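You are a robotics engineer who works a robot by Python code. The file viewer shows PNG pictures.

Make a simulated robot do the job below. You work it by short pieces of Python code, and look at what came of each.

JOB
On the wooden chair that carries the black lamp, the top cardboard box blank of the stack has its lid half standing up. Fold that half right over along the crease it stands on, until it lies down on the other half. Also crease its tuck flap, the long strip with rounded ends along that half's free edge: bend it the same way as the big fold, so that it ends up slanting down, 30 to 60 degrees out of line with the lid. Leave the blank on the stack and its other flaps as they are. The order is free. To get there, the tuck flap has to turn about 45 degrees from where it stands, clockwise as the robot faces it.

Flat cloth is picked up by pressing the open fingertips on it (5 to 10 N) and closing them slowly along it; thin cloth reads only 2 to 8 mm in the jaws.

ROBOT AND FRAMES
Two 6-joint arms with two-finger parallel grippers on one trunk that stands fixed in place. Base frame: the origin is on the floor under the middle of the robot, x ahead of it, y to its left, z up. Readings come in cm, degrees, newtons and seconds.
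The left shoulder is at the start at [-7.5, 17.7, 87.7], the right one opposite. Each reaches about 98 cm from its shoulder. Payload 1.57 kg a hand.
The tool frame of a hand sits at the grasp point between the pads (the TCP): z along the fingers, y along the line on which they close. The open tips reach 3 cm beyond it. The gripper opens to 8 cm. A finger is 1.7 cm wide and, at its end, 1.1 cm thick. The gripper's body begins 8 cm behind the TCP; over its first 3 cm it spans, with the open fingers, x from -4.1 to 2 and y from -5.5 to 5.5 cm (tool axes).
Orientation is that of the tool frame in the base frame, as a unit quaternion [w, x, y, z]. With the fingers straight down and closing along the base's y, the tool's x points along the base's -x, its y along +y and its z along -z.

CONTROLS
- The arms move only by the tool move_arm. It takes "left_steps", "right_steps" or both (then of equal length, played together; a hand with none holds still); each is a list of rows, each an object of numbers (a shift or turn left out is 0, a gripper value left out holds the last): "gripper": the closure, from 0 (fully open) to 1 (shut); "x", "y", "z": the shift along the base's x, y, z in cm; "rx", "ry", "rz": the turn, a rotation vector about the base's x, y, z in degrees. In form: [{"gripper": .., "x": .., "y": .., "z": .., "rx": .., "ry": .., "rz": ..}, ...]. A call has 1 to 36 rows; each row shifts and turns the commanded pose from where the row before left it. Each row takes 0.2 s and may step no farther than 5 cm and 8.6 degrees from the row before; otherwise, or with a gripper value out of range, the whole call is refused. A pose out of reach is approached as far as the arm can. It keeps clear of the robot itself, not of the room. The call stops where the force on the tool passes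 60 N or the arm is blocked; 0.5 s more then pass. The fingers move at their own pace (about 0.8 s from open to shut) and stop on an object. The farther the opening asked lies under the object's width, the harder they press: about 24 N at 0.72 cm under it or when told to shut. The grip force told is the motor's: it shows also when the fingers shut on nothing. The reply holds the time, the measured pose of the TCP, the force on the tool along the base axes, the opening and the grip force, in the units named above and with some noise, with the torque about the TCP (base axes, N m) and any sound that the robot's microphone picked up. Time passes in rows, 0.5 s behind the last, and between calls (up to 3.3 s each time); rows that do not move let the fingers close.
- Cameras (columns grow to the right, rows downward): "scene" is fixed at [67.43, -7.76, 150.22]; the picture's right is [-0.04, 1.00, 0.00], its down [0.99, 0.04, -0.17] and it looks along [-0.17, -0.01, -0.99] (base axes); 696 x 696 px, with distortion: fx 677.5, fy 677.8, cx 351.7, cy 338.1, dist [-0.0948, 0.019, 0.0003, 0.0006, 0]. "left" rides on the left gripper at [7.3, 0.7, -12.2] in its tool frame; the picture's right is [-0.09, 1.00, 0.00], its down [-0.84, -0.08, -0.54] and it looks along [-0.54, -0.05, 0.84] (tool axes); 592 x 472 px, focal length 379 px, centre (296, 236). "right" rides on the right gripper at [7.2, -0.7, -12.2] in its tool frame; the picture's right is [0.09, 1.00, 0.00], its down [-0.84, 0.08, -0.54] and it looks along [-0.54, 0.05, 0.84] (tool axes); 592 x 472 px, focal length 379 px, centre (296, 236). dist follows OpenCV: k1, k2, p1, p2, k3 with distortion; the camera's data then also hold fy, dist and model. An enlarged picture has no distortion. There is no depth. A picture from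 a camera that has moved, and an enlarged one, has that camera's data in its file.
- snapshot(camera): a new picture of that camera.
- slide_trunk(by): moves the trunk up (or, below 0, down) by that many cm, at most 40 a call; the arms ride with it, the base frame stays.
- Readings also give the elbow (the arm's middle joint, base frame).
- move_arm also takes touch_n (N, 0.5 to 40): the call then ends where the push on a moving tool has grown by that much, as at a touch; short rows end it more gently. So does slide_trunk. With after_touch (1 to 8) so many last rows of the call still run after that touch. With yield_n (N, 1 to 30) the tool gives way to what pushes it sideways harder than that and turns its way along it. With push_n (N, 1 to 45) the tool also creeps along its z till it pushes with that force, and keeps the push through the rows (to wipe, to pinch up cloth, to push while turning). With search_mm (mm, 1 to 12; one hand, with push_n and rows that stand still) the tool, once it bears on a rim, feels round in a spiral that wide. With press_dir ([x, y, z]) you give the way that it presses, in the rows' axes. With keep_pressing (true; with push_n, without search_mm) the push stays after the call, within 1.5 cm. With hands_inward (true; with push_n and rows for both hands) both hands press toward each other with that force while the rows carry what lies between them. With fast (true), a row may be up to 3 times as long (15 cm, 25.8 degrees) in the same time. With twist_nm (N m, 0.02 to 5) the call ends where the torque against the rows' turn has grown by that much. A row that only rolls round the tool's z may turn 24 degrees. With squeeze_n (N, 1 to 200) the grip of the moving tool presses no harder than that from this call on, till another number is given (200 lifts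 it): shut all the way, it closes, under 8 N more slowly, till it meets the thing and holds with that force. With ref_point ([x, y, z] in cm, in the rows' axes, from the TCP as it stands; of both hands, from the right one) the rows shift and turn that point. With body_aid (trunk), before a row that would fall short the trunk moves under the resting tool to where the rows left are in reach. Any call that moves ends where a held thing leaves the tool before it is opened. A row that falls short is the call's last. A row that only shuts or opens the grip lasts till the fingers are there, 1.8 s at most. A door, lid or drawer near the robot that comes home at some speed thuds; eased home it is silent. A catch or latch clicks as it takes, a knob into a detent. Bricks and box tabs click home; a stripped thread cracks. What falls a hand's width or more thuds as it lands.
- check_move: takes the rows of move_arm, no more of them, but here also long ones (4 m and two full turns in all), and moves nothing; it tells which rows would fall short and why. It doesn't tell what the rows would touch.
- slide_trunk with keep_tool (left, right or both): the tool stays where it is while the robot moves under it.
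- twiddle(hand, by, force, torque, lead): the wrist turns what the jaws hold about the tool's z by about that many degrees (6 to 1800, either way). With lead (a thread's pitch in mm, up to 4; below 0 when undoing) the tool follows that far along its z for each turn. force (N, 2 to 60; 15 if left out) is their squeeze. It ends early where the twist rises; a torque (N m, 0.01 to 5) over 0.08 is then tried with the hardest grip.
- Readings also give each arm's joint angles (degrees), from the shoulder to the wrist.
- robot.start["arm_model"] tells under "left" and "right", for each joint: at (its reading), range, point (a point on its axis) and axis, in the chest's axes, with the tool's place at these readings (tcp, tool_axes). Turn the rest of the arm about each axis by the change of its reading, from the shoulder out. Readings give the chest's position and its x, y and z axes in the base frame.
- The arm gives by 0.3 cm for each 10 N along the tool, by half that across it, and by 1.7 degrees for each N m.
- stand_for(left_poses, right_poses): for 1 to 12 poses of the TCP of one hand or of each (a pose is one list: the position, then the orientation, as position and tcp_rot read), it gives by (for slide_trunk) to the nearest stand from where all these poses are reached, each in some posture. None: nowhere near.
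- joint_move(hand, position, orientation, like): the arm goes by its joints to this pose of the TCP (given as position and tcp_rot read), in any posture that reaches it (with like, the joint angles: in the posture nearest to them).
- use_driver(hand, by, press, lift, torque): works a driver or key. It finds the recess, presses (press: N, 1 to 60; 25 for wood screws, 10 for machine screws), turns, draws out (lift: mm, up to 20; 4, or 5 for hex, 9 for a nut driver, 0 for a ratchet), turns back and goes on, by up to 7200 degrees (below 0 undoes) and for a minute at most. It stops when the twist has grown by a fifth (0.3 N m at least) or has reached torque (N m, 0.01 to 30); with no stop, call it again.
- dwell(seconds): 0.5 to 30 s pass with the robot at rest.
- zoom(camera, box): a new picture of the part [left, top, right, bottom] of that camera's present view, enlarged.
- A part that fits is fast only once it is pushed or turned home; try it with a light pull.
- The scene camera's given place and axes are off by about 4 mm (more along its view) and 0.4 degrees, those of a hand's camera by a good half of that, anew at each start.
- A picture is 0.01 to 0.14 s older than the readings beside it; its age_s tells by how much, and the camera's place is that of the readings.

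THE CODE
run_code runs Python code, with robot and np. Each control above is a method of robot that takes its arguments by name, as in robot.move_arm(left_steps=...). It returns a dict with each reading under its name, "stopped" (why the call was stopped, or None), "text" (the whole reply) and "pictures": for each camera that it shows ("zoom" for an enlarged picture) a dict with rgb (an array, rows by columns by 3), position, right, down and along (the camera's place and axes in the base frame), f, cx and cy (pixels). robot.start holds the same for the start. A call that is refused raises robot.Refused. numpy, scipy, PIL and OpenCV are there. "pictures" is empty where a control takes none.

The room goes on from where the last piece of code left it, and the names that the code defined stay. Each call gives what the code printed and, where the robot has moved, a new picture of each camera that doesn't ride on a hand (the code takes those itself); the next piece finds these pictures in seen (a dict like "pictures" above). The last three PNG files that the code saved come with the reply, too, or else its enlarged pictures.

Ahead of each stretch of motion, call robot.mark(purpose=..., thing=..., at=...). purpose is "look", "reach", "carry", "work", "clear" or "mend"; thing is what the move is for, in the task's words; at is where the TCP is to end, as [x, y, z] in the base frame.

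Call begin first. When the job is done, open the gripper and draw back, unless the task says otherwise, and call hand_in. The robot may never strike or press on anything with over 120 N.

Request:
begin()

```text
The code runs in /workdir/runs/start0.
time: 0.0
left_position: [47.88, 13.13, 83.48]
left_tcp_rot: [-0.001, 0.0, 1.0, 0.0]
left_contact_force: [0.7, 0.1, 0.4]
left_wrist_torque: [0.03, 0.0, 0.02]
left_width: 7.99
left_grip_force: 0.1
left_joint angles: [-5.2, 16.3, 0.0, 98.5, -1.0, 78.8, 5.2]
left_elbow: [8.32, 16.75, 118.24]
right_position: [44.88, -31.38, 92.75]
right_tcp_rot: [0.0, 0.001, 1.0, 0.0]
right_contact_force: [-0.1, 1.4, 0.1]
right_wrist_torque: [-0.01, 0.0, -0.01]
right_width: 8.0
right_grip_force: 0.1
right_joint angles: [16.6, 11.1, 0.0, 84.4, 3.3, 79.2, -16.9]
right_elbow: [5.47, -19.84, 119.86]
trunk travel left (down, up): [-15.8, 17.0]
chest position: [-10.42, -0.06, 88.21]
chest axes: [[0.9808, -0.0002, -0.1951], [0.0002, 1.0, 0.0], [0.1951, 0.0, 0.9808]]
at 0 s; pictures: scene
```

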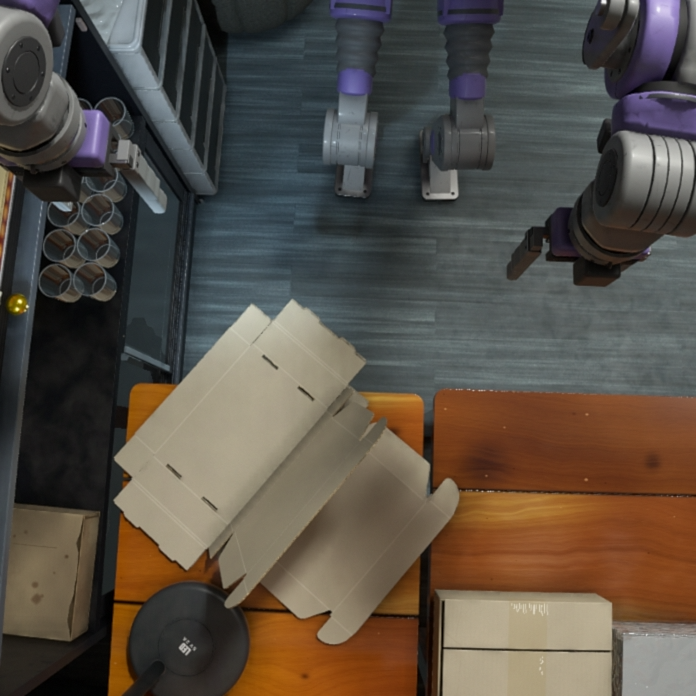

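```python
from PIL import Image
import cv2
print(robot.start.keys())
print(robot.start['arm_model'])
z=robot.zoom(camera='scene',box=[100,280,480,660])
Image.fromarray(z['pictures']['zoom']['rgb']).save('z0.png')
Z0=z['pictures']['zoom']
print({k:v for k,v in Z0.items() if k!='rgb'}, Z0['rgb'].shape)
L0=robot.snapshot(camera='left')['pictures']['left']
R0=robot.snapshot(camera='right')['pictures']['right']
Image.fromarray(L0['rgb']).save('l0.png')
Image.fromarray(R0['rgb']).save('r0.png')
for p in (L0,R0): print({k:v for k,v in p.items() if k!='rgb'})
```

```text
dict_keys(['stopped', 'text', 'time', 'left_position', 'left_tcp_rot', 'left_contact_force', 'left_wrist_torque', 'left_width', 'left_grip_force', 'left_joint angles', 'left_elbow', 'right_position', 'right_tcp_rot', 'right_contact_force', 'right_wrist_torque', 'right_width', 'right_grip_force', 'right_joint angles', 'right_elbow', 'trunk travel left (down, up)', 'chest position', 'chest axes', 'pictures', 'arm_model'])
{'left': {'at': [-5.15, 16.29, 0.0, 98.53, -1.03, 78.8, 5.23], 'range': [[-129.0, 129.0], [-52.0, 84.0], [0.0, 0.0], [28.0, 167.0], [-164.0, 164.0], [-115.0, 115.0], [-172.0, 172.0]], 'point': [[3.0, 17.66, -16.19], [3.0, 17.66, 0.0], [5.88, 17.4, 9.88], [12.59, 16.79, 32.94], [43.79, 13.98, 28.24], [53.75, 13.08, 28.24], [55.02, 13.08, 21.87]], 'axis': [[0.0, 0.0, 1.0], [0.0, 0.0, 0.0], [0.0, 0.0, 0.0], [0.0, 0.0, 0.0], [-0.996, 0.0898, 0.0], [0.0898, 0.9958, 0.0179], [-0.1951, 0.0, 0.9808]], 'slides': [False, False, False, False, False, False, False], 'tcp': [58.04, 13.08, 6.66], 'tool_axes': [[-0.9808, 0.0004, -0.1951], [0.0004, 1.0, 0.0001], [0.1951, 0.0, -0.9808]]}, 'right': {'at': [16.62, 11.13, 0.0, 84.4, 3.25, 79.22, -16.91], 'range': [[-129.0, 129.0], [-52.0, 84.0], [0.0, 0.0], [28.0, 167.0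], [-164.0, 164.0], [-115.0, 115.0], [-172.0, 172.0]], 'point': [[3.0, -17.66, -16.19], [3.0, -17.66, 0.0], [4.9, -18.22, 10.1], [9.35, -19.55, 33.67], [39.56, -28.57, 36.77], [49.14, -31.43, 36.77], [50.41, -31.43, 30.39]], 'axis': [[0.0, 0.0, -1.0], [0.0, 0.0, 0.0], [0.0, 0.0, 0.0], [0.0, 0.0, 0.0], [0.9582, -0.286, 0.0], [0.2855, 0.9567, 0.0568], [0.1952, 0.0, -0.9808]], 'slides': [False, False, False, False, False, False, False], 'tcp': [53.44, -31.43, 15.19], 'tool_axes': [[-0.9808, 0.0002, -0.1952], [0.0002, 1.0, 0.0], [0.1952, 0.0, -0.9808]]}}
{'position': array([ 67.43,  -7.76, 150.22]), 'right': array([-0.0416,  0.9991,  0.    ]), 'down': array([ 0.9852,  0.041 , -0.1664]), 'along': array([-0.1662, -0.0069, -0.9861]), 'f': 1202.6, 'cx': 462.8, 'cy': 104.6, 'age_s': 0.111} (696, 696, 3)
{'position': array([40.41, 13.65, 95.71]), 'right': array([ 0.0908,  0.9959, -0.001 ]), 'down': array([ 0.8372, -0.0758,  0.5417]), 'along': array([ 0.5393, -0.0499, -0.8406]), 'f': 379.2, 'cx': 296.0, 'cy': 236.0, 'age_s': 0.036}
{'position': array([ 37.88, -32.1 , 104.95]), 'right': array([-9.180e-02,  9.958e-01,  7.000e-04]), 'down': array([0.8368, 0.0767, 0.5421]), 'along': array([ 0.5397,  0.0504, -0.8404]), 'f': 379.2, 'cx': 296.0, 'cy': 236.0, 'age_s': 0.037}
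at 0 s; pictures: z0.png, l0.png, r0.png
```

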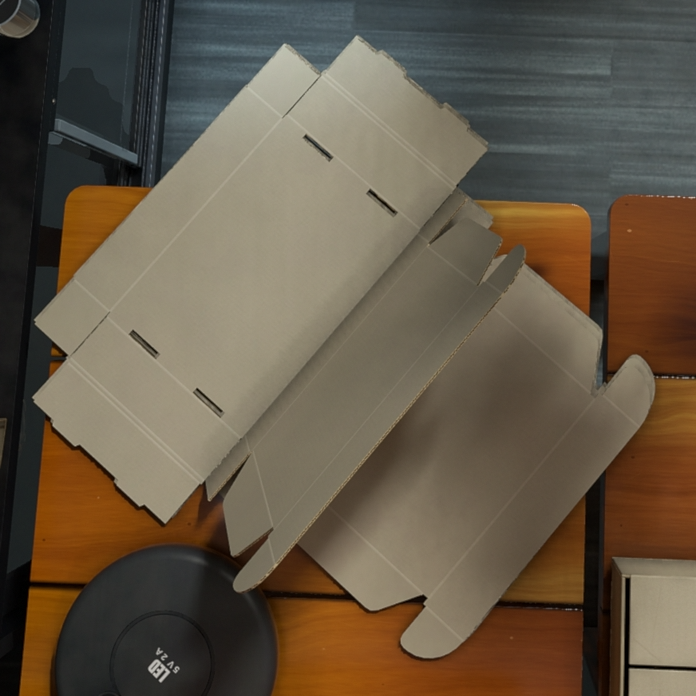

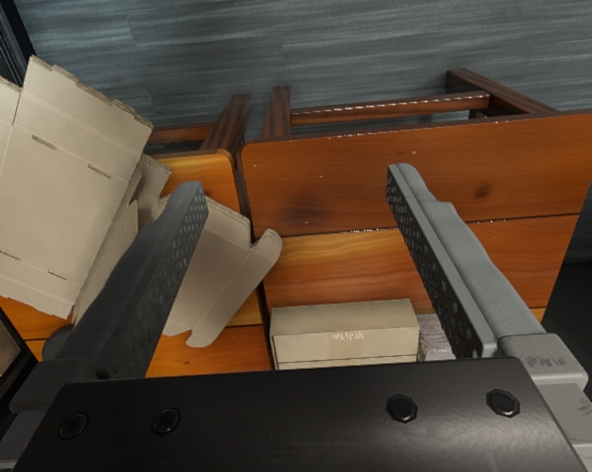

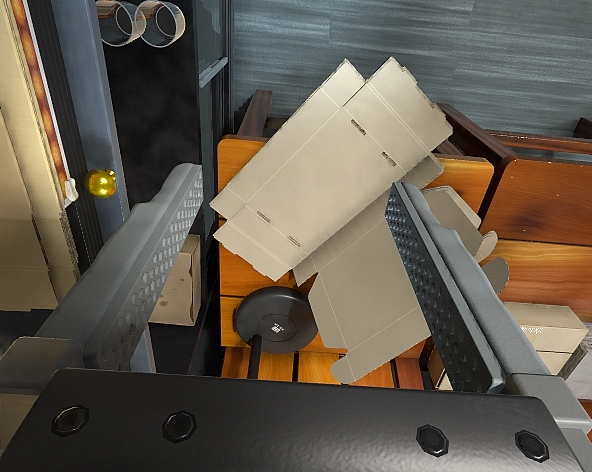

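```python
def zm(cam,box,name):
    p=robot.zoom(camera=cam,box=box)['pictures']['zoom']
    Image.fromarray(p['rgb']).save(name)
    return p
ZS1=zm('scene',[290,340,450,500],'zs1.png')
ZS2=zm('scene',[170,480,330,640],'zs2.png')
ZR1=zm('right',[200,180,440,420],'zr1.png')
for p in (ZS1,ZS2,ZR1): print({k:v for k,v in p.items() if k!='rgb'},p['rgb'].shape)
```

```text
{'position': array([ 67.43,  -7.76, 150.22]), 'right': array([-0.0416,  0.9991,  0.    ]), 'down': array([ 0.9852,  0.041 , -0.1664]), 'along': array([-0.1662, -0.0069, -0.9861]), 'f': 2927.4, 'cx': 268.4, 'cy': -8.3, 'age_s': 0.111} (696, 696, 3)
{'position': array([ 67.43,  -7.76, 150.22]), 'right': array([-0.0416,  0.9991,  0.    ]), 'down': array([ 0.9852,  0.041 , -0.1664]), 'along': array([-0.1662, -0.0069, -0.9861]), 'f': 2819.8, 'cx': 781.5, 'cy': -592.7, 'age_s': 0.111} (696, 696, 3)
{'position': array([ 37.88, -32.1 , 104.95]), 'right': array([-9.180e-02,  9.958e-01,  7.000e-04]), 'down': array([0.8368, 0.0767, 0.5421]), 'along': array([ 0.5397,  0.0504, -0.8404]), 'f': 745.7, 'cx': 248.8, 'cy': 110.1, 'age_s': 0.037} (472, 592, 3)
at 0 s; pictures: zs1.png, zs2.png, zr1.png
```

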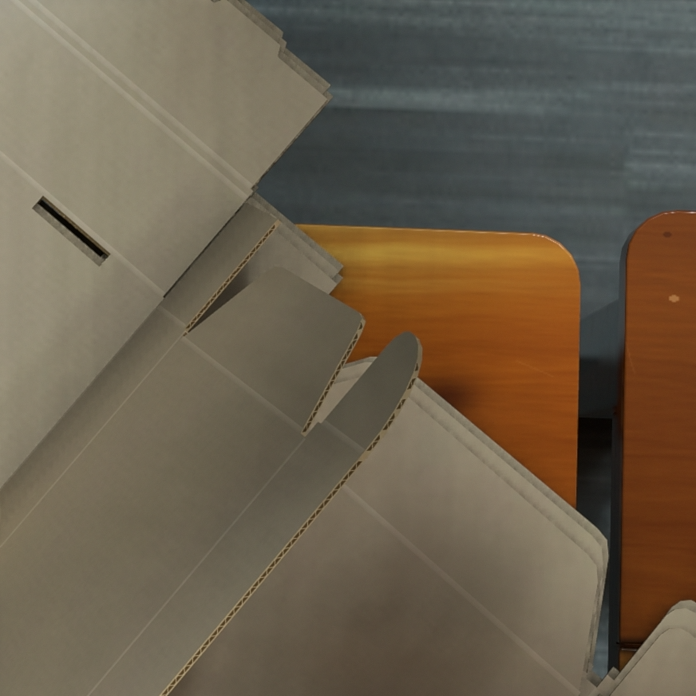

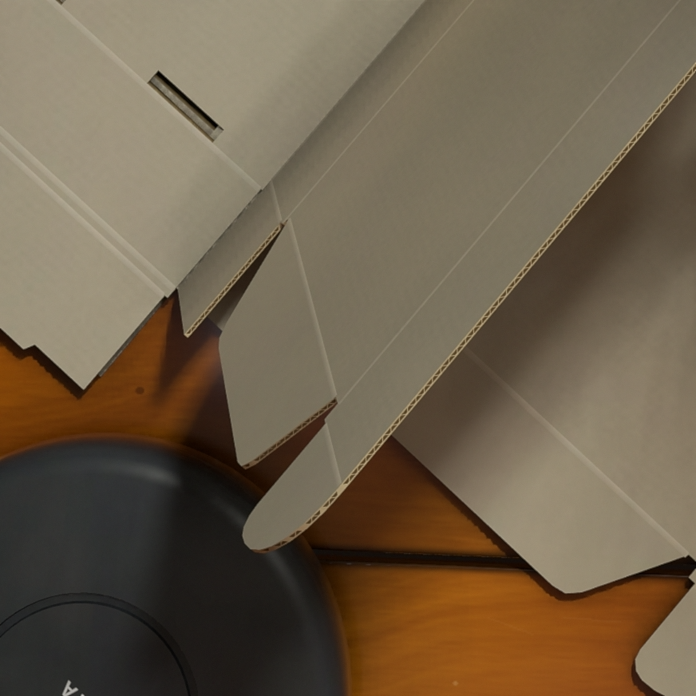

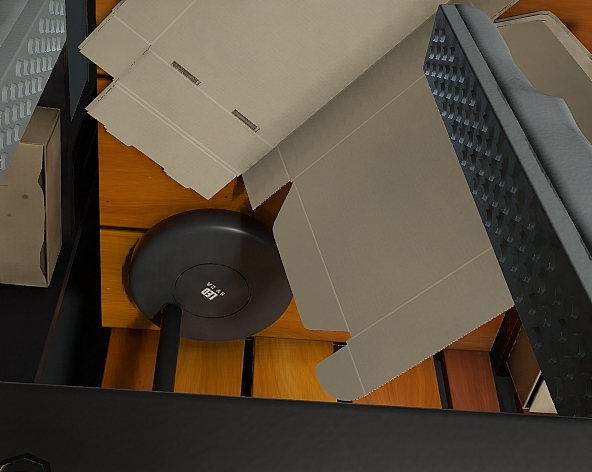

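```python
ZR2=zm('right',[300,40,540,280],'zr2.png')
ZL1=zm('left',[0,40,200,240],'zl1.png')
ZL2=zm('left',[0,140,300,400],'zl2.png')
for p in (ZR2,ZL1,ZL2): print({k:v for k,v in p.items() if k!='rgb'},p['rgb'].shape)
```

```text
{'position': array([ 37.88, -32.1 , 104.95]), 'right': array([-9.180e-02,  9.958e-01,  7.000e-04]), 'down': array([0.8368, 0.0767, 0.5421]), 'along': array([ 0.5397,  0.0504, -0.8404]), 'f': 745.7, 'cx': 52.1, 'cy': 385.5, 'age_s': 0.037} (472, 592, 3)
{'position': array([40.41, 13.65, 95.71]), 'right': array([ 0.0908,  0.9959, -0.001 ]), 'down': array([ 0.8372, -0.0758,  0.5417]), 'along': array([ 0.5393, -0.0499, -0.8406]), 'f': 894.8, 'cx': 698.6, 'cy': 462.6, 'age_s': 0.036} (472, 592, 3)
{'position': array([40.41, 13.65, 95.71]), 'right': array([ 0.0908,  0.9959, -0.001 ]), 'down': array([ 0.8372, -0.0758,  0.5417]), 'along': array([ 0.5393, -0.0499, -0.8406]), 'f': 688.3, 'cx': 537.4, 'cy': 174.3, 'age_s': 0.036} (472, 592, 3)
at 0 s; pictures: zr2.png, zl1.png, zl2.png
```

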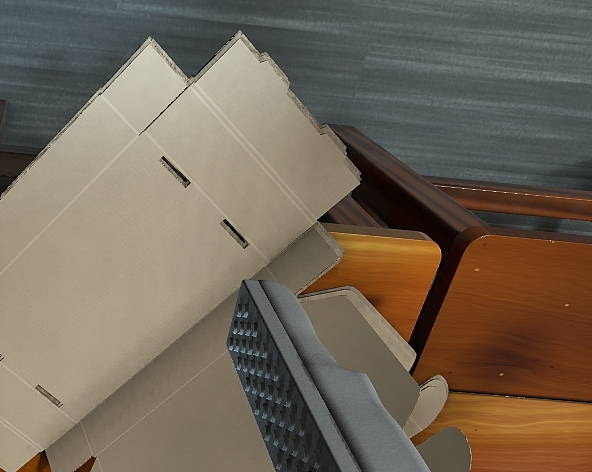

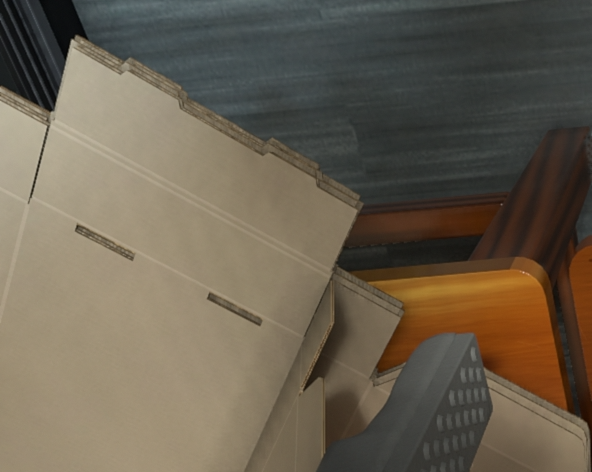

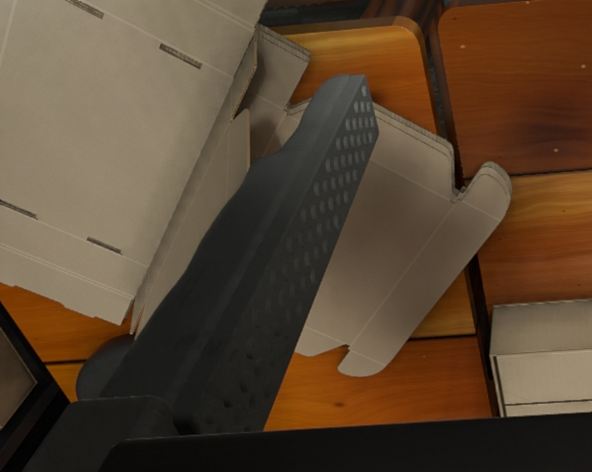

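```python
np.set_printoptions(precision=2,suppress=True)
def ray(p,uv):
    d=np.array(p['along'])+np.array(p['right'])*(uv[0]-p['cx'])/p['f']+np.array(p['down'])*(uv[1]-p['cy'])/p['f']
    return np.array(p['position'],float),d/np.linalg.norm(d)
def tri(*obs):
    A=np.zeros((3,3));b=np.zeros(3)
    rs=[ray(p,uv) for p,uv in obs]
    for o,d in rs:
        M=np.eye(3)-np.outer(d,d);A+=M;b+=M@o
    X=np.linalg.solve(A,b)
    return X,[round(float(np.linalg.norm(np.cross(X-o,d))),2) for o,d in rs]
def onz(p,uv,z):
    o,d=ray(p,uv);return o+d*(z-o[2])/d[2]
def proj(p,X):
    v=np.array(X)-p['position']
    return np.array([p['cx']+p['f']*(v@p['right'])/(v@p['along']),p['cy']+p['f']*(v@p['down'])/(v@p['along'])])
pts={
'A':[(ZS2,(262,190)),(ZR1,(276,148))],
'B':[(ZS1,(163,296)),(ZL1,(304,336)),(ZR2,(271,262))],
'C':[(ZS2,(285,221)),(ZR1,(291,181))],
'C2':[(ZS1,(185,333)),(ZL1,(301,392))],
'D':[(ZS2,(335,402)),(ZR1,(351,334))],
'E':[(ZS2,(342,484)),(ZR1,(366,396))],
'sidecorner_far':[(ZS2,(85,390)),(ZR1,(208,199))],
'sidecorner_near':[(ZS1,(328,98)),(ZL1,(358,210)),(ZR2,(359,182))],
'frontbase_near':[(Z0,(282,118)),(ZL1,(30,202)),(ZR2,(139,134))],
'frontbase_far':[(Z0,(110,311)),(ZR1,(152,44))],
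'side_near2':[(Z0,(357,36)),(ZL1,(73,41)),(ZR2,(240,36))],
'frontflapfar':[(Z0,(34,321)),(ZR1,(79,48))],
'dust far top':[(ZS2,(243,466)),(ZR1,(306,328))],
'lamp logo':[(Z0,(160,668)),(ZR1,(209,292))],
}
P={}
for k,v in pts.items():
    P[k],e=tri(*v);print(k,P[k],e)
```

```text
A [ 78.89 -25.67  47.36] [0.01, 0.01]
B [ 60.92 -11.7   47.13] [0.11, 0.31, 0.22]
C [ 79.48 -24.23  51.41] [0.15, 0.15]
C2 [ 62.4  -10.87  51.04] [0.13, 0.13]
D [ 82.61 -19.97  65.97] [0.07, 0.07]
E [ 83.95 -19.08  70.43] [0.16, 0.16]
sidecorner_far [ 86.03 -31.59  46.89] [0.14, 0.14]
sidecorner_near [53.76 -6.3  46.99] [0.1, 0.18, 0.17]
frontbase_near [ 51.76 -24.15  46.84] [0.08, 0.2, 0.13]
frontbase_far [ 68.99 -37.63  47.  ] [0.06, 0.06]
side_near2 [ 44.27 -18.03  46.9 ] [0.02, 0.23, 0.21]
frontflapfar [ 70.08 -44.04  46.8 ] [0.06, 0.06]
dust far top [ 84.97 -22.94  63.56] [0.12, 0.12]
lamp logo [ 96.5  -30.65  49.38] [0.22, 0.22]
at 0 s; pictures: none, as the robot has not moved
```

```python
ZS3=zm('scene',[100,360,260,520],'zs3.png')
ZS4=zm('scene',[300,470,480,650],'zs4.png')
ZR3=zm('right',[60,60,340,284],'zr3.png')
```

```text
at 0 s; pictures: zs3.png, zs4.png, zr3.png
```

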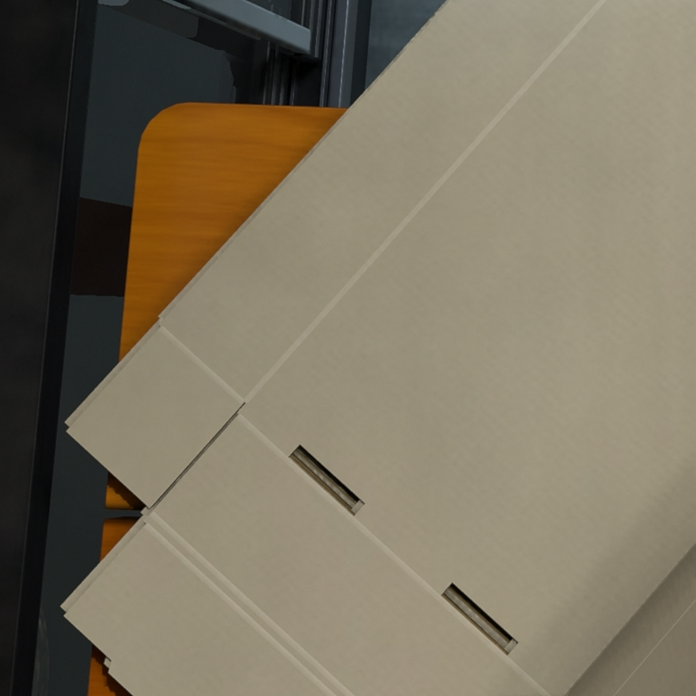

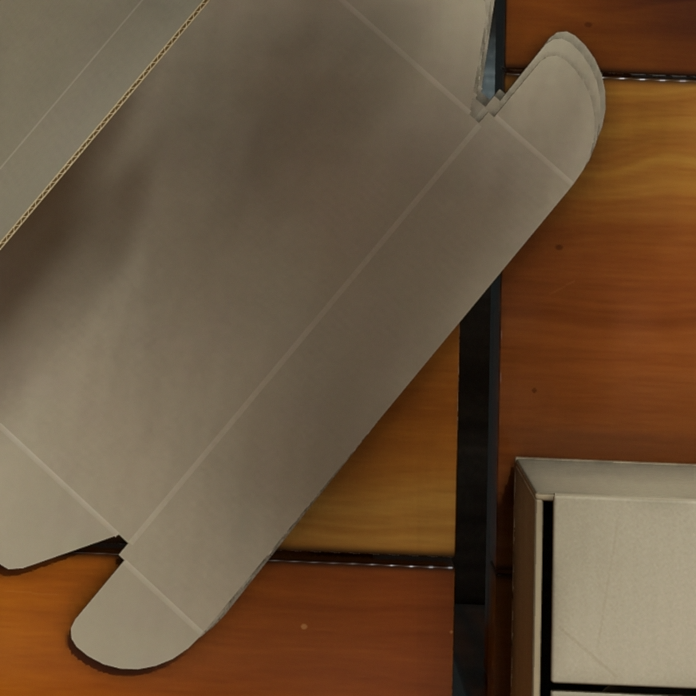

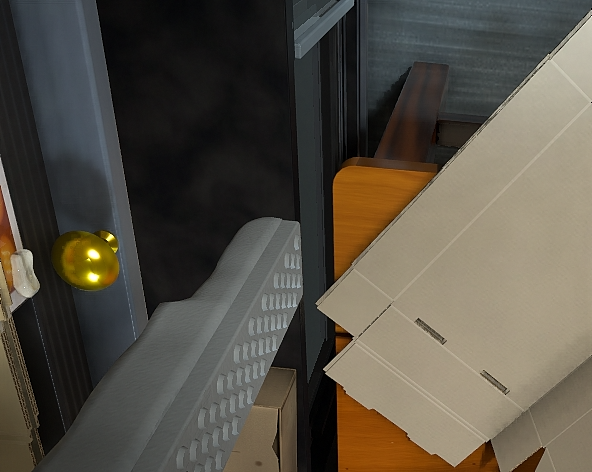

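```python
ZS5=zm('scene',[0,180,240,420],'zs5.png')
print({k:v for k,v in ZS5.items() if k!='rgb'})
zt=47.0
for n,p,uv,z in [('A',ZS2,(262,190),zt),('B',ZS1,(163,296),zt),('fb_far',ZS3,(245,404),zt),('fb_near',Z0,(282,118),zt),('fe_far',ZS3,(162,324),zt),
  ('low tuck crease near',ZS4,(490,116),zt-.3),('low tuck crease far',ZS4,(128,545),zt-.3),('low tuck edge near',ZS4,(573,183),zt-.3),('low tuck edge far',ZS4,(202,634),zt-.3)]:
    print(n,onz(p,uv,z))
print('chair corner R',tri((ZS3,(155,116)),(ZR3,(339,171))))
print('chair corner L',tri((ZS1,(568,249)),(ZR2,(437,246)),(ZL1,(535,277))))
print('chair2 dot',tri((ZS1,(674,298)),(ZR2,(477,270)),(ZL2,(463,46))))
print('chair gap',tri((ZS3,(106,512)),(ZR3,(336,335))))
```

```text
{'position': array([ 67.43,  -7.76, 150.22]), 'right': array([-0.04,  1.  ,  0.  ]), 'down': array([ 0.99,  0.04, -0.17]), 'along': array([-0.17, -0.01, -0.99]), 'f': 1877.9, 'cx': 1006.6, 'cy': 457.4, 'age_s': 0.111}
A [ 78.92 -25.72  47.  ]
B [ 61.02 -11.73  47.  ]
fb_far [ 69.07 -37.57  47.  ]
fb_near [ 51.87 -24.13  47.  ]
fe_far [ 66.38 -40.79  47.  ]
low tuck crease near [74.17  4.04 46.7 ]
low tuck crease far [90.99 -9.65 46.7 ]
low tuck edge near [76.62  7.39 46.7 ]
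low tuck edge far [94.13 -6.64 46.7 ]
chair corner R (array([ 58.9 , -42.14,  46.02]), [0.06, 0.06])
chair corner L (array([58.74,  2.41, 46.  ]), [0.14, 0.18, 0.13])
chair2 dot (array([60.27,  6.21, 46.45]), [0.09, 0.25, 0.3])
chair gap (array([ 73.1 , -42.49,  46.35]), [0.13, 0.13])
at 0 s; pictures: zs5.png
```

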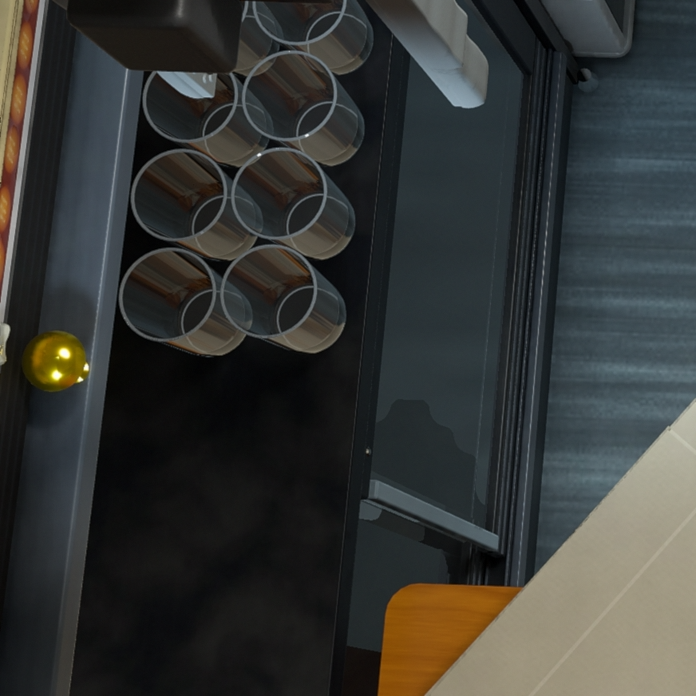

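```python
print('knob',tri((ZS5,(54,361)),(ZR3,(85,261))))
print('door top',tri((ZS5,(371,489)),(ZR3,(296,50))))
print('glass rim',tri((ZS5,(269,291)),(R0,(160,23))))
from scipy.spatial.transform import Rotation as Rot
A=onz(ZS2,(262,190),47.0);B=onz(ZS1,(163,296),47.0)
O=(A+B)/2;U=(A-B)/np.linalg.norm(A-B);Zv=np.array([0,0,1.]);W=np.cross(U,Zv)
print(O,U,W,np.degrees(np.arctan2(U[1],U[0])))
def bf(X): v=np.array(X)-O;return np.array([v@U,v@W,v[2]])
def fb(u,w,z): return O+u*U+w*W+z*Zv
for k,v in P.items(): 
    b=bf(v);print(k,b,'r',np.hypot(b[1],b[2]).round(2),'th',np.degrees(np.arctan2(b[2],-b[1])).round(1))
for n,p,uv,z in [('fb_far',ZS3,(245,404),zt),('fb_near',Z0,(282,118),zt),('fe_far',ZS3,(162,324),zt),
  ('low tuck crease near',ZS4,(490,116),zt-.3),('low tuck crease far',ZS4,(128,545),zt-.3),('low tuck edge near',ZS4,(573,183),zt-.3),('low tuck edge far',ZS4,(202,634),zt-.3),('ear tip far',ZS4,(82,655),zt-.3),('ear tip near',ZS4,(562,57),zt-.3)]:
    print(n,bf(onz(p,uv,z)))
print('chair corner',bf([58.9,-42.1,46]))
def quat(R): q=Rot.from_matrix(R).as_quat();return [float(q[3]),float(q[0]),float(q[1]),float(q[2])]
def rotm(q): return Rot.from_quat([q[1],q[2],q[3],q[0]]).as_matrix()
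def dirv(th): t=np.radians(th);return -np.cos(t)*W+np.sin(t)*Zv
def frame(z,x):
    z=z/np.linalg.norm(z);x=x-(x@z)*z;x/=np.linalg.norm(x);return np.column_stack([x,np.cross(z,x),z])
def sidepose(th,al,u=-9.5,s=2.2,Rr=19.5,sg=-1):
    p=O+u*U+Rr*dirv(th)+s*dirv(th+al)
    return p,frame(U,sg*dirv(th+al))
def pl(p,R): return [float(a) for a in p]+quat(R)
for th,al in [(70,0),(70,80),(120,45),(170,45)]:
    p,R=sidepose(th,al);r=robot.stand_for(left_poses=[pl(p,R)]);print(th,al,p,r['text'])
def pitchR(pitch,yaw=0):
    z=np.array([np.cos(np.radians(pitch))*np.cos(np.radians(yaw)),np.cos(np.radians(pitch))*np.sin(np.radians(yaw)),-np.sin(np.radians(pitch))])
    x=np.array([-np.sin(np.radians(pitch))*np.cos(np.radians(yaw)),-np.sin(np.radians(pitch))*np.sin(np.radians(yaw)),-np.cos(np.radians(pitch))])
    return frame(z,x)
for pt in (45,60,80):
    R=pitchR(pt);p=fb(3,17,0)-3*R[:,2];print('hold',pt,p,robot.stand_for(right_poses=[pl(p,R)])['text'])
    R=pitchR(pt);p=fb(0,2.5,0.3)-3*R[:,2];print('pressR',pt,p,robot.stand_for(right_poses=[pl(p,R)])['text'])
    R=pitchR(pt,-38);p=fb(0,2.5,0.3)-3*R[:,2];print('pressL',pt,p,robot.stand_for(left_poses=[pl(p,R)])['text'])
```

```text
knob (array([ 52.63, -46.87,  76.31]), [0.09, 0.09])
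door top (array([ 52.12, -46.69,  38.49]), [0.02, 0.02])
glass rim (array([ 42.89, -49.14,  49.9 ]), [0.23, 0.23])
[ 69.97 -18.72  47.  ] [ 0.79 -0.62  0.  ] [-0.62 -0.79  0.  ] -38.00066285941016
A [11.3  -0.02  0.36] r 0.36 th 87.1
B [-11.46   0.04   0.13] r 0.14 th 105.2
C [10.88 -1.51  4.41] r 4.66 th 71.0
C2 [-10.81  -1.53   4.04] r 4.32 th 69.3
D [10.73 -6.8  18.97] r 20.16 th 70.3
E [11.23 -8.33 23.43] r 24.87 th 70.4
sidecorner_far [20.58  0.25 -0.11] r 0.27 th -156.5
sidecorner_near [-20.43   0.19  -0.01] r 0.19 th -177.9
frontbase_near [-11.01  15.49  -0.16] r 15.49 th -179.4
frontbase_far [10.86 15.5   0.  ] r 15.5 th 180.0
side_near2 [-20.68  15.28  -0.1 ] r 15.28 th -179.6
frontflapfar [15.67 19.88 -0.2 ] r 19.88 th -179.4
dust far top [14.42 -5.91 16.56] r 17.58 th 70.4
lamp logo [28.24 -6.93  2.38] r 7.33 th 19.0
fb_far [10.89 15.4   0.  ]
fb_near [-10.94  15.4    0.  ]
fe_far [10.76 19.6   0.  ]
low tuck crease near [-10.71 -20.52  -0.3 ]
low tuck crease far [ 10.97 -20.09  -0.3 ]
low tuck edge near [-10.84 -24.67  -0.3 ]
low tuck edge far [ 11.6 -24.4  -0.3]
ear tip far [ 15.18 -21.36  -0.3 ]
ear tip near [-14.36 -21.26  -0.3 ]
chair corner [ 5.67 25.24 -1.  ]
70 0 [67.06 -7.03 67.39] by: -10.0
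70 80 [65.42 -9.12 66.42] by: 0.0
120 45 [ 55.17 -22.23  64.46] by: 0.0
170 45 [ 49.55 -29.43  49.12] by: -10.0
hold 45 [ 59.75 -33.97  49.12] by: 0.0
pressR 45 [ 66.31 -20.69  49.42] by: -10.0
pressL 45 [ 66.76 -19.39  49.42] by: -10.0
hold 60 [ 60.37 -33.97  49.6 ] by: -10.0
pressR 60 [ 66.93 -20.69  49.9 ] by: -10.0
pressL 60 [ 67.25 -19.77  49.9 ] by: None
hold 80 [ 61.35 -33.97  49.95] by: -10.0
pressR 80 [ 67.91 -20.69  50.25] by: -10.0
pressL 80 [ 68.02 -20.37  50.25] by: None
at 0 s; pictures: scene
```

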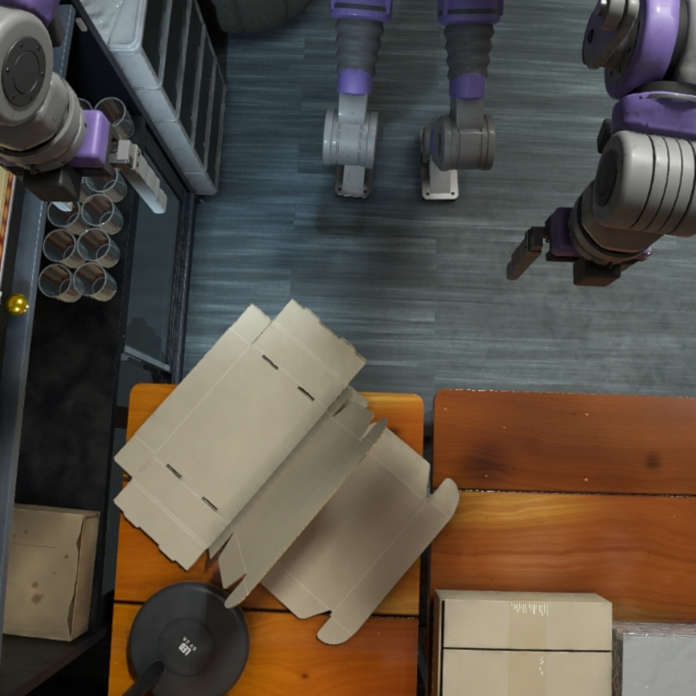

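```python
for u in (-14,-12,-9.5,-7,-5,-3,-1,1,3,6):
    p,R=sidepose(70,0,u=u,Rr=20);print('side u',u,robot.stand_for(left_poses=[pl(p,R)])['text'])
for pt in (30,40,45,50,55):
    R=pitchR(pt,-38);p=fb(0,2.5,0.3)-3*R[:,2];print('pressL',pt,robot.stand_for(left_poses=[pl(p,R)])['text'])
for u in (0,3,6,9,12):
    R=pitchR(70,0);p=fb(u,2.5,0.3)-3*R[:,2];print('pressR u',u,robot.stand_for(right_poses=[pl(p,R)])['text'])
AM=robot.start['arm_model']
def fk(hand,q,cp,ca):
    m=AM[hand];pt=np.array(m['point']);ax=np.array(m['axis']);q0=np.array(m['at']);d=np.radians(np.array(q)-q0)
    f=pt[5]-pt[4];f/=np.linalg.norm(f);n=np.cross([0,0,1.],f)
    rv=lambda a,t:Rot.from_rotvec(a/np.linalg.norm(a)*t).as_matrix()
    el=pt[1]+rv(n,d[1])@(pt[3]-pt[1]);w0=el+rv(n,d[3])@(pt[4]-pt[3]);wc=w0+pt[5]-pt[4]
    Rw=rv(ax[4],d[4])@rv(ax[5],d[5])@rv(ax[6],d[6])
    tcp=wc+Rw@(np.array(m['tcp'])-pt[5]);Rt=Rw@np.array(m['tool_axes']).T
    R1=rv(ax[0],d[0]);C=np.array(ca).T
    g=lambda X:np.array(cp)+C@(pt[1]+R1@(X-pt[1]))
    return g(tcp),C@R1@Rt,[g(pt[1]),g(el),g(w0),g(wc)]
S=robot.start
print(fk('left',S['left_joint angles'],S['chest position'],S['chest axes']))
from scipy.optimize import least_squares
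def ik(hand,p,R,q0,cp,ca):
    idx=[0,1,3,4,5,6]
    def f(x):
        q=np.zeros(7);q[idx]=x;a,b,_=fk(hand,q,cp,ca)
        return np.r_[a-p,20*Rot.from_matrix(b@R.T).as_rotvec(),1e-4*(x-np.array(q0)[idx])]
    r=least_squares(f,np.array(q0,float)[idx],method='lm');q=np.zeros(7);q[idx]=r.x;return q,np.linalg.norm(r.fun[:6])
```

```text
side u -14 by: 0.0
side u -12 by: 0.0
side u -9.5 by: -10.0
side u -7 by: -10.0
side u -5 by: -10.0
side u -3 by: -10.0
side u -1 by: -10.0
side u 1 by: -10.0
side u 3 by: -10.0
side u 6 by: None
pressL 30 by: -10.0
pressL 40 by: -10.0
pressL 45 by: -10.0
pressL 50 by: -10.0
pressL 55 by: -10.0
pressR u 0 by: -10.0
pressR u 3 by: -10.0
pressR u 6 by: -10.0
pressR u 9 by: None
pressR u 12 by: None
(array([47.81, 12.95, 83.43]), array([[-1.,  0., -0.],
       [ 0.,  1., -0.],
       [ 0., -0., -1.]]), [array([-7.47, 17.6 , 87.62]), array([  8.36,  16.72, 118.06]), array([ 38.05,  13.87, 107.38]), array([ 47.82,  12.96, 105.43])])
at 0 s; pictures: scene
```

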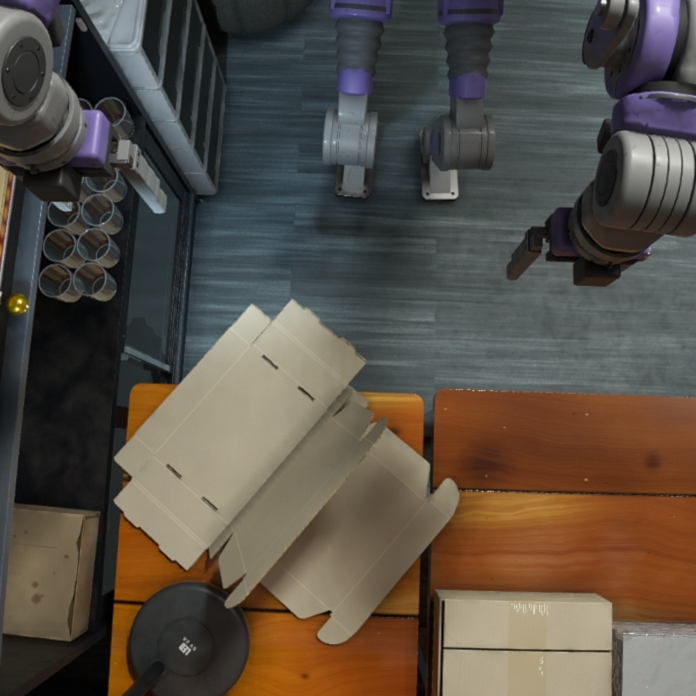

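```python
robot.mark(purpose='reach',thing='top cardboard box blank',at=[47.9,13.1,73.5])
r=robot.slide_trunk(by=-10);print(r['text']);S=r
L1=robot.snapshot(camera='left')['pictures']['left'];R1=robot.snapshot(camera='right')['pictures']['right']
Image.fromarray(L1['rgb']).save('l1.png');Image.fromarray(R1['rgb']).save('r1.png')
for h in ('left','right'): print(fk(h,S[h+'_joint angles'],S['chest position'],S['chest axes'])[:2])
```

```text
time: 1.8
left_position: [47.82, 13.13, 73.5]
left_tcp_rot: [-0.001, 0.0, 1.0, 0.0]
left_contact_force: [-0.7, -0.1, 1.1]
left_wrist_torque: [0.0, -0.02, -0.01]
left_width: 7.99
left_grip_force: 0.1
left_joint angles: [-5.4, 12.1, 0.0, 95.2, -1.3, 76.5, 5.5]
left_elbow: [8.17, 17.0, 107.99]
right_position: [44.94, -31.42, 82.9]
right_tcp_rot: [0.0, 0.001, 1.0, 0.0]
right_contact_force: [-1.2, 0.0, 0.2]
right_wrist_torque: [-0.01, -0.03, 0.0]
right_width: 8.0
right_grip_force: 0.0
right_joint angles: [17.5, 7.4, 0.0, 81.0, 4.2, 77.1, -18.0]
right_elbow: [5.35, -18.87, 109.19]
trunk travel left (down, up): [-5.8, 27.0]
chest position: [-9.43, 0.04, 77.68]
chest axes: [[0.9722, 0.0, -0.2341], [0.0, 1.0, 0.0], [0.2341, 0.0, 0.9722]]
(array([47.85, 13.1 , 73.45]), array([[-1.,  0.,  0.],
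       [ 0.,  1., -0.],
       [-0., -0., -1.]]))
(array([ 45.01, -31.34,  82.68]), array([[-1., -0.,  0.],
       [-0.,  1.,  0.],
       [-0.,  0., -1.]]))
at 2 s; pictures: scene, l1.png, r1.png
```

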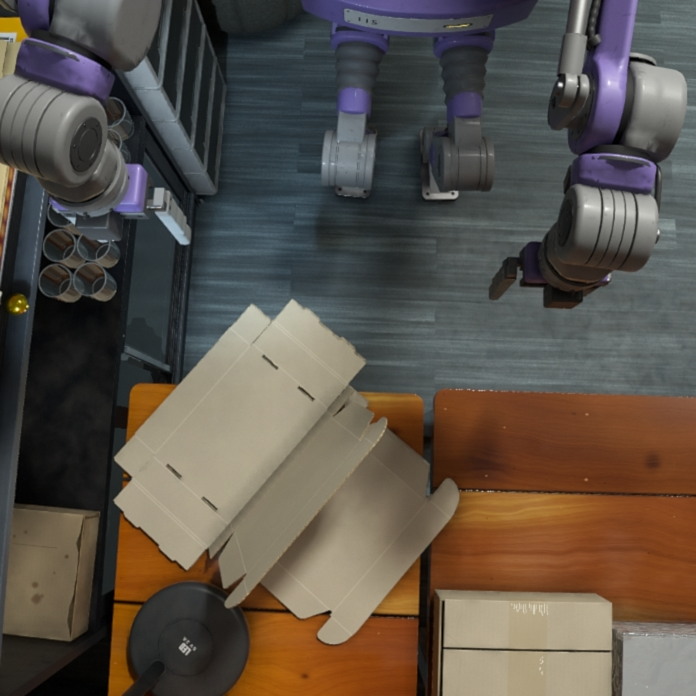

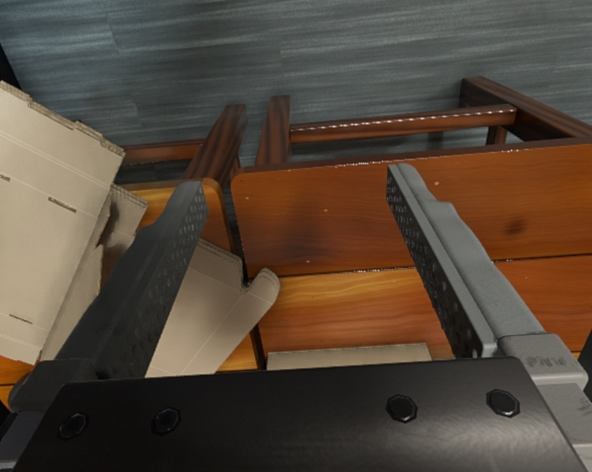

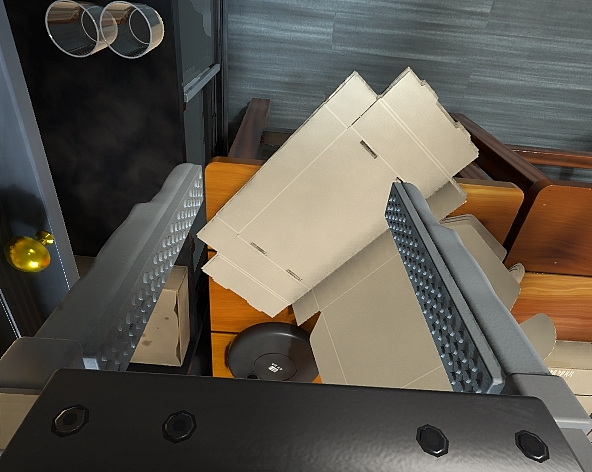

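```python
from scipy.spatial.transform import Slerp
def cur(h): return np.array(S[h+'_position'],float),rotm(S[h+'_tcp_rot'])
def lin(a,b,n,ease=False):
    out=[];rv=Rot.from_matrix(b[1]@a[1].T).as_rotvec()
    for i in range(1,n+1):
        t=i/n
        if ease: t=0.5*t+0.5*(3*t*t-2*t**3)
        out.append((a[0]+(b[0]-a[0])*t,Rot.from_rotvec(rv*t).as_matrix()@a[1]))
    return out
def rows(a,path,g=None):
    out=[];p,R=a
    for i,(p2,R2) in enumerate(path):
        d=p2-p;rv=np.degrees(Rot.from_matrix(R2@R.T).as_rotvec())
        row=dict(x=float(d[0]),y=float(d[1]),z=float(d[2]),rx=float(rv[0]),ry=float(rv[1]),rz=float(rv[2]))
        if g is not None: row['gripper']=float(g[i] if hasattr(g,'__len__') else g)
        out.append(row);p,R=p2,R2
    return out
def sim(h,path,every=1):
    q=np.array(S[h+'_joint angles'],float)
    for i,(p,R) in enumerate(path):
        q,e=ik(h,p,R,q,S['chest position'],S['chest axes'])
        if i%every==0 or i==len(path)-1: print(i,p,q.round(0),round(e,2),'wrist',fk(h,q,S['chest position'],S['chest axes'])[2][3].round(0))
    return q
pre=sidepose(70.3,0,u=-22,Rr=20.1)
path=lin(cur('left'),pre,16)
path+=lin(pre,sidepose(70.3,0,Rr=20.1),3)
path+=[sidepose(70.3,a,Rr=20.1) for a in range(10,81,10)]
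path+=[sidepose(t,50,Rr=20.1) for t in range(90,171,10)]
sim('left',path)
Rh=pitchR(50,-5);hold=(fb(4,17,0)-3*Rh[:,2],Rh)
sim('right',lin(cur('right'),hold,8))
```

```text
0 [48.41 12.36 73.16] [-5. 10.  0. 97.  1. 71.  4.] 0.0 wrist [47. 13. 95.]
1 [49.   11.58 72.81] [-5.  9.  0. 99.  4. 66.  2.] 0.0 wrist [45. 14. 94.]
2 [49.59 10.81 72.47] [ -5.   7.   0. 101.   7.  61.  -1.] 0.0 wrist [44. 14. 94.]
3 [50.18 10.03 72.12] [ -4.   6.   0. 104.  11.  57.  -4.] 0.0 wrist [43. 14. 92.]
4 [50.77  9.26 71.78] [ -4.   6.   0. 107.  15.  52.  -8.] 0.0 wrist [42. 15. 91.]
5 [51.36  8.49 71.44] [ -4.   6.   0. 110.  20.  48. -12.] 0.0 wrist [41. 15. 90.]
6 [51.95  7.71 71.09] [ -3.   6.   0. 113.  25.  44. -17.] 0.0 wrist [40. 15. 88.]
7 [52.54  6.94 70.75] [ -3.   7.   0. 117.  32.  40. -23.] 0.0 wrist [39. 15. 86.]
8 [53.13  6.16 70.4 ] [ -3.   9.   0. 121.  40.  37. -30.] 0.0 wrist [39. 15. 84.]
9 [53.72  5.39 70.06] [ -3.  11.   0. 125.  48.  34. -38.] 0.0 wrist [38. 16. 82.]
10 [54.31  4.61 69.72] [ -3.  14.   0. 129.  58.  33. -47.] 0.0 wrist [38. 16. 80.]
11 [54.9   3.84 69.37] [ -3.  17.   0. 133.  68.  32. -56.] 0.0 wrist [38. 16. 78.]
12 [55.49  3.07 69.03] [ -3.  21.   0. 137.  79.  32. -66.] 0.0 wrist [38. 15. 75.]
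13 [56.08  2.29 68.68] [ -3.  25.   0. 140.  90.  32. -76.] 0.0 wrist [39. 15. 73.]
14 [56.67  1.52 68.34] [ -4.  30.   0. 143.  99.  34. -85.] 0.0 wrist [39. 15. 70.]
15 [57.26  0.74 67.99] [ -4.  35.   0. 146. 108.  36. -94.] 0.0 wrist [40. 14. 68.]
16 [60.55 -1.82 67.99] [ -7.  37.   0. 141. 109.  34. -95.] 0.0 wrist [43. 12. 68.]
17 [63.83 -4.39 67.99] [ -9.  40.   0. 135. 111.  31. -97.] 0.0 wrist [46.  9. 68.]
18 [67.11 -6.95 67.99] [-11.  44.   0. 130. 112.  30. -98.] 0.0 wrist [50.  7. 68.]
19 [66.89 -7.24 68.09] [ -11.   43.    0.  130.  112.   29. -108.] 0.0 wrist [50.  6. 68.]
20 [66.65 -7.55 68.12] [ -12.   43.    0.  131.  112.   29. -119.] 0.0 wrist [49.  6. 68.]
21 [66.42 -7.85 68.09] [ -12.   43.    0.  131.  113.   29. -129.] 0.0 wrist [49.  6. 68.]
22 [66.19 -8.14 67.99] [ -12.   43.    0.  131.  113.   28. -139.] 0.0 wrist [49.  5. 68.]
23 [65.97 -8.41 67.82] [ -13.   43.    0.  132.  113.   28. -149.] 0.0 wrist [49.  5. 68.]
24 [65.78 -8.66 67.6 ] [ -13.   43.    0.  132.  113.   28. -160.] 0.0 wrist [48.  5. 68.]
25 [65.62 -8.87 67.33] [ -13.   44.    0.  132.  113.   28. -170.] 0.0 wrist [48.  5. 67.]
26 [65.48 -9.04 67.01] [ -13.   44.    0.  133.  114.   27. -180.] 0.0 wrist [48.  5. 67.]
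27 [ 61.45 -14.2   68.51] [ -20.   40.    0.  135.  120.   22. -177.] 0.0 wrist [44. -1. 69.]
28 [ 59.16 -17.13  67.89] [ -23.   41.    0.  138.  125.   19. -192.] 0.0 wrist [42. -4. 68.]
29 [ 56.98 -19.92  66.64] [ -27.   42.    0.  141.  133.   16. -210.] 0.0 wrist [40. -6. 67.]
30 [ 54.96 -22.5   64.79] [ -30.   45.    0.  144.  142.   14. -229.] 0.0 wrist [38. -9. 65.]
31 [ 53.18 -24.79  62.4 ] [ -33.   49.    0.  147.  152.   12. -250.] 0.0 wrist [ 36. -11.  62.]
32 [ 51.67 -26.72  59.54] [ -35.   54.    0.  150.  161.   11. -270.] 0.0 wrist [ 34. -13.  60.]
33 [ 50.5  -28.22  56.3 ] [ -37.   60.    0.  153.  169.   11. -287.] 0.0 wrist [ 33. -15.  56.]
34 [ 49.68 -29.26  52.77] [ -38.   66.    0.  155.  173.   11. -302.] 0.0 wrist [ 32. -16.  53.]
35 [ 49.26 -29.8   49.08] [ -38.   72.    0.  156.  174.   11. -313.] 0.0 wrist [ 32. -16.  49.]
0 [ 46.91 -31.79  78.7 ] [ 18.   8.   0.  88.   6.  72. -18.] 0.0 wrist [ 45. -32. 101.]
1 [ 48.89 -32.17  74.5 ] [ 17.  11.   0.  95.   7.  67. -17.] 0.0 wrist [ 45. -32.  96.]
2 [ 50.86 -32.54  70.3 ] [ 17.  14.   0. 103.   8.  63. -17.] 0.0 wrist [ 45. -32.  92.]
3 [ 52.84 -32.92  66.1 ] [ 17.  18.   0. 110.  10.  58. -17.] 0.0 wrist [ 45. -32.  87.]
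4 [ 54.81 -33.29  61.9 ] [ 17.  23.   0. 117.  11.  53. -17.] 0.0 wrist [ 46. -33.  82.]
5 [ 56.79 -33.67  57.7 ] [ 17.  30.   0. 124.  12.  48. -17.] 0.0 wrist [ 46. -33.  77.]
6 [ 58.76 -34.04  53.5 ] [ 16.  37.   0. 130.  14.  43. -18.] 0.0 wrist [ 46. -33.  72.]
7 [ 60.74 -34.42  49.3 ] [ 16.  45.   0. 135.  16.  38. -18.] 0.0 wrist [ 47. -33.  66.]
at 2 s; pictures: none, as the robot has not moved
```

```python
def ease(t): return 0.5*t+0.5*(3*t*t-2*t**3)
pre=sidepose(70.3,0,u=-22,Rr=20.1,sg=1)
cp,ca=S['chest position'],S['chest axes']
q0=np.array(S['left_joint angles']);q1,e=ik('left',*pre,[-4,35,0,146,108,36,86],cp,ca);print(q1,e)
N=26
a=cur('left')
pathL=[(a[0]+(pre[0]-a[0])*ease(i/N),fk('left',q0+(q1-q0)*ease(i/N),cp,ca)[1]) for i in range(1,N+1)]
pathL[-1]=pre
Rh=pitchR(50,-5);holdtip=fb(4,16,0.55);hold=(holdtip-3*Rh[:,2],Rh)
above=(hold[0]+[0,0,1.5],Rh)
b=cur('right')
pathR=[]
for i in range(1,N+1):
    t=ease(i/N);c=above[0]+np.array([-2,0,12.])
    pathR.append(((1-t)**2*b[0]+2*t*(1-t)*c+t*t*above[0],Rot.from_rotvec(Rot.from_matrix(Rh@b[1].T).as_rotvec()*t).as_matrix()@b[1]))
rl=rows(a,pathL,np.linspace(0.02,0.4,N));rr=rows(b,pathR,np.linspace(0.02,0.5,N))
def mx(rs): return max(np.linalg.norm([r['x'],r['y'],r['z']]) for r in rs),max(np.linalg.norm([r['rx'],r['ry'],r['rz']]) for r in rs)
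print(mx(rl),mx(rr))
sim('left',pathL+lin(pre,sidepose(70.3,0,u=-9,Rr=20.1,sg=1),3)+[sidepose(70.3,al,u=-9,Rr=20.1,sg=1) for al in range(10,101,10)],3)
print(robot.check_move(left_steps=rl,right_steps=rr)['text'])
```

```text
[ -4.12  34.55   0.   145.57 108.25  36.06  86.33] 2.2321058472326774e-08
(np.float64(0.7932950662899021), np.float64(8.381946086565371)) (np.float64(1.8328904729909756), np.float64(1.9344918821692467))
0 [48.02 12.87 73.38] [-5. 12.  0. 95.  1. 76.  6.] 0.0 wrist [48. 14. 95.]
3 [48.85 11.78 72.9 ] [-2. 12.  0. 97. 12. 73. 11.] 0.0 wrist [47. 16. 94.]
6 [49.93 10.36 72.27] [  2.  12.   0. 101.  26.  70.  17.] 0.0 wrist [47. 19. 92.]
9 [51.19  8.7  71.53] [  4.  14.   0. 108.  41.  68.  26.] 0.0 wrist [46. 21. 89.]
12 [52.54  6.94 70.75] [  6.  17.   0. 117.  57.  65.  39.] 0.0 wrist [44. 23. 84.]
15 [53.89  5.17 69.96] [  5.  21.   0. 126.  71.  60.  53.] 0.0 wrist [43. 22. 79.]
18 [55.15  3.52 69.23] [  3.  26.   0. 135.  84.  52.  67.] 0.0 wrist [42. 20. 74.]
21 [56.24  2.09 68.59] [ -0.  30.   0. 141.  96.  44.  78.] 0.0 wrist [41. 17. 71.]
24 [57.06  1.01 68.11] [ -3.  34.   0. 145. 106.  38.  85.] 0.0 wrist [40. 15. 68.]
27 [64.09 -4.59 67.99] [ -9.  40.   0. 135. 111.  31.  83.] 0.0 wrist [47.  9. 68.]
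30 [67.04 -7.85 68.12] [-12.  44.   0. 130. 113.  29.  61.] 0.0 wrist [50.  6. 68.]
33 [66.37 -8.72 67.82] [-13.  44.   0. 131. 113.  28.  30.] 0.0 wrist [49.  5. 68.]
36 [65.87 -9.35 67.01] [-14.  44.   0. 132. 114.  27.  -0.] 0.0 wrist [49.  4. 67.]
38 [65.72 -9.55 66.29] [-14.  45.   0. 133. 114.  27. -20.] 0.0 wrist [48.  4. 66.]
every row is in reach
at 2 s; pictures: scene
```

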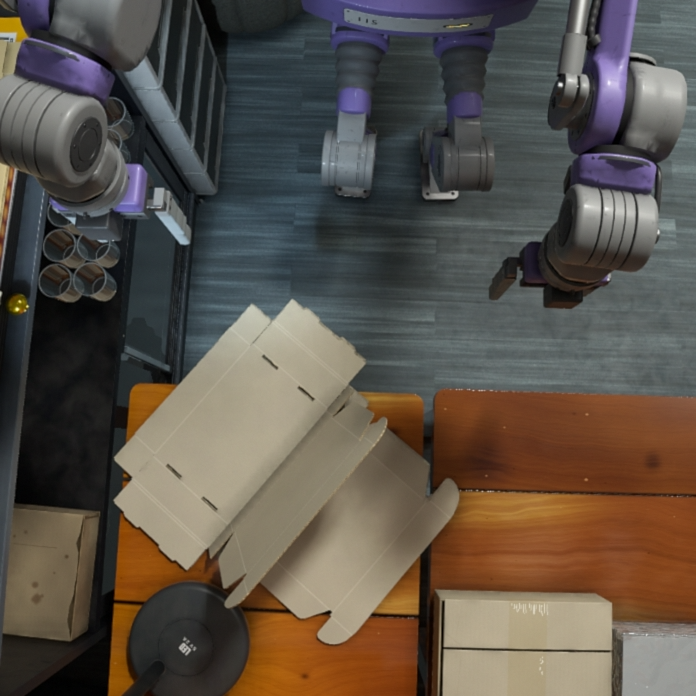

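```python
robot.mark(purpose='reach',thing='tuck flap of the top cardboard box blank',at=[float(v) for v in pre[0]])
S=robot.move_arm(left_steps=rl,right_steps=rr);print(S['text'])
CL=pre;CR=above
L2=robot.snapshot(camera='left')['pictures']['left'];R2=robot.snapshot(camera='right')['pictures']['right']
Image.fromarray(L2['rgb']).save('l2.png');Image.fromarray(R2['rgb']).save('r2.png')
```

```text
time: 7.5
left_position: [57.18, 0.74, 68.09]
left_tcp_rot: [0.343, 0.698, -0.112, 0.619]
left_contact_force: [-0.8, -0.4, -0.6]
left_wrist_torque: [-0.01, 0.03, -0.04]
left_width: 4.82
left_grip_force: 0.1
left_joint angles: [-4.1, 34.9, 0.0, 145.7, 108.2, 36.3, 86.5]
left_elbow: [18.93, 16.33, 99.79]
right_position: [61.34, -33.75, 51.14]
right_tcp_rot: [0.341, 0.042, 0.939, -0.015]
right_contact_force: [-0.3, 0.2, -0.9]
right_wrist_torque: [0.02, 0.05, 0.0]
right_width: 4.0
right_grip_force: 0.0
right_joint angles: [15.1, 42.5, 0.0, 132.6, 14.5, 38.0, -16.6]
right_elbow: [21.31, -23.6, 96.38]
left joints allow a turn about the tool's z of: [260.0, -80.0]
right joints allow a turn about the tool's z of: [190.0, -150.0]
trunk travel left (down, up): [-5.8, 27.0]
chest position: [-9.43, 0.04, 77.67]
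chest axes: [[0.9722, 0.0, -0.2341], [0.0, 1.0, 0.0], [0.2341, 0.0, 0.9722]]
at 8 s; pictures: scene, l2.png, r2.png
```

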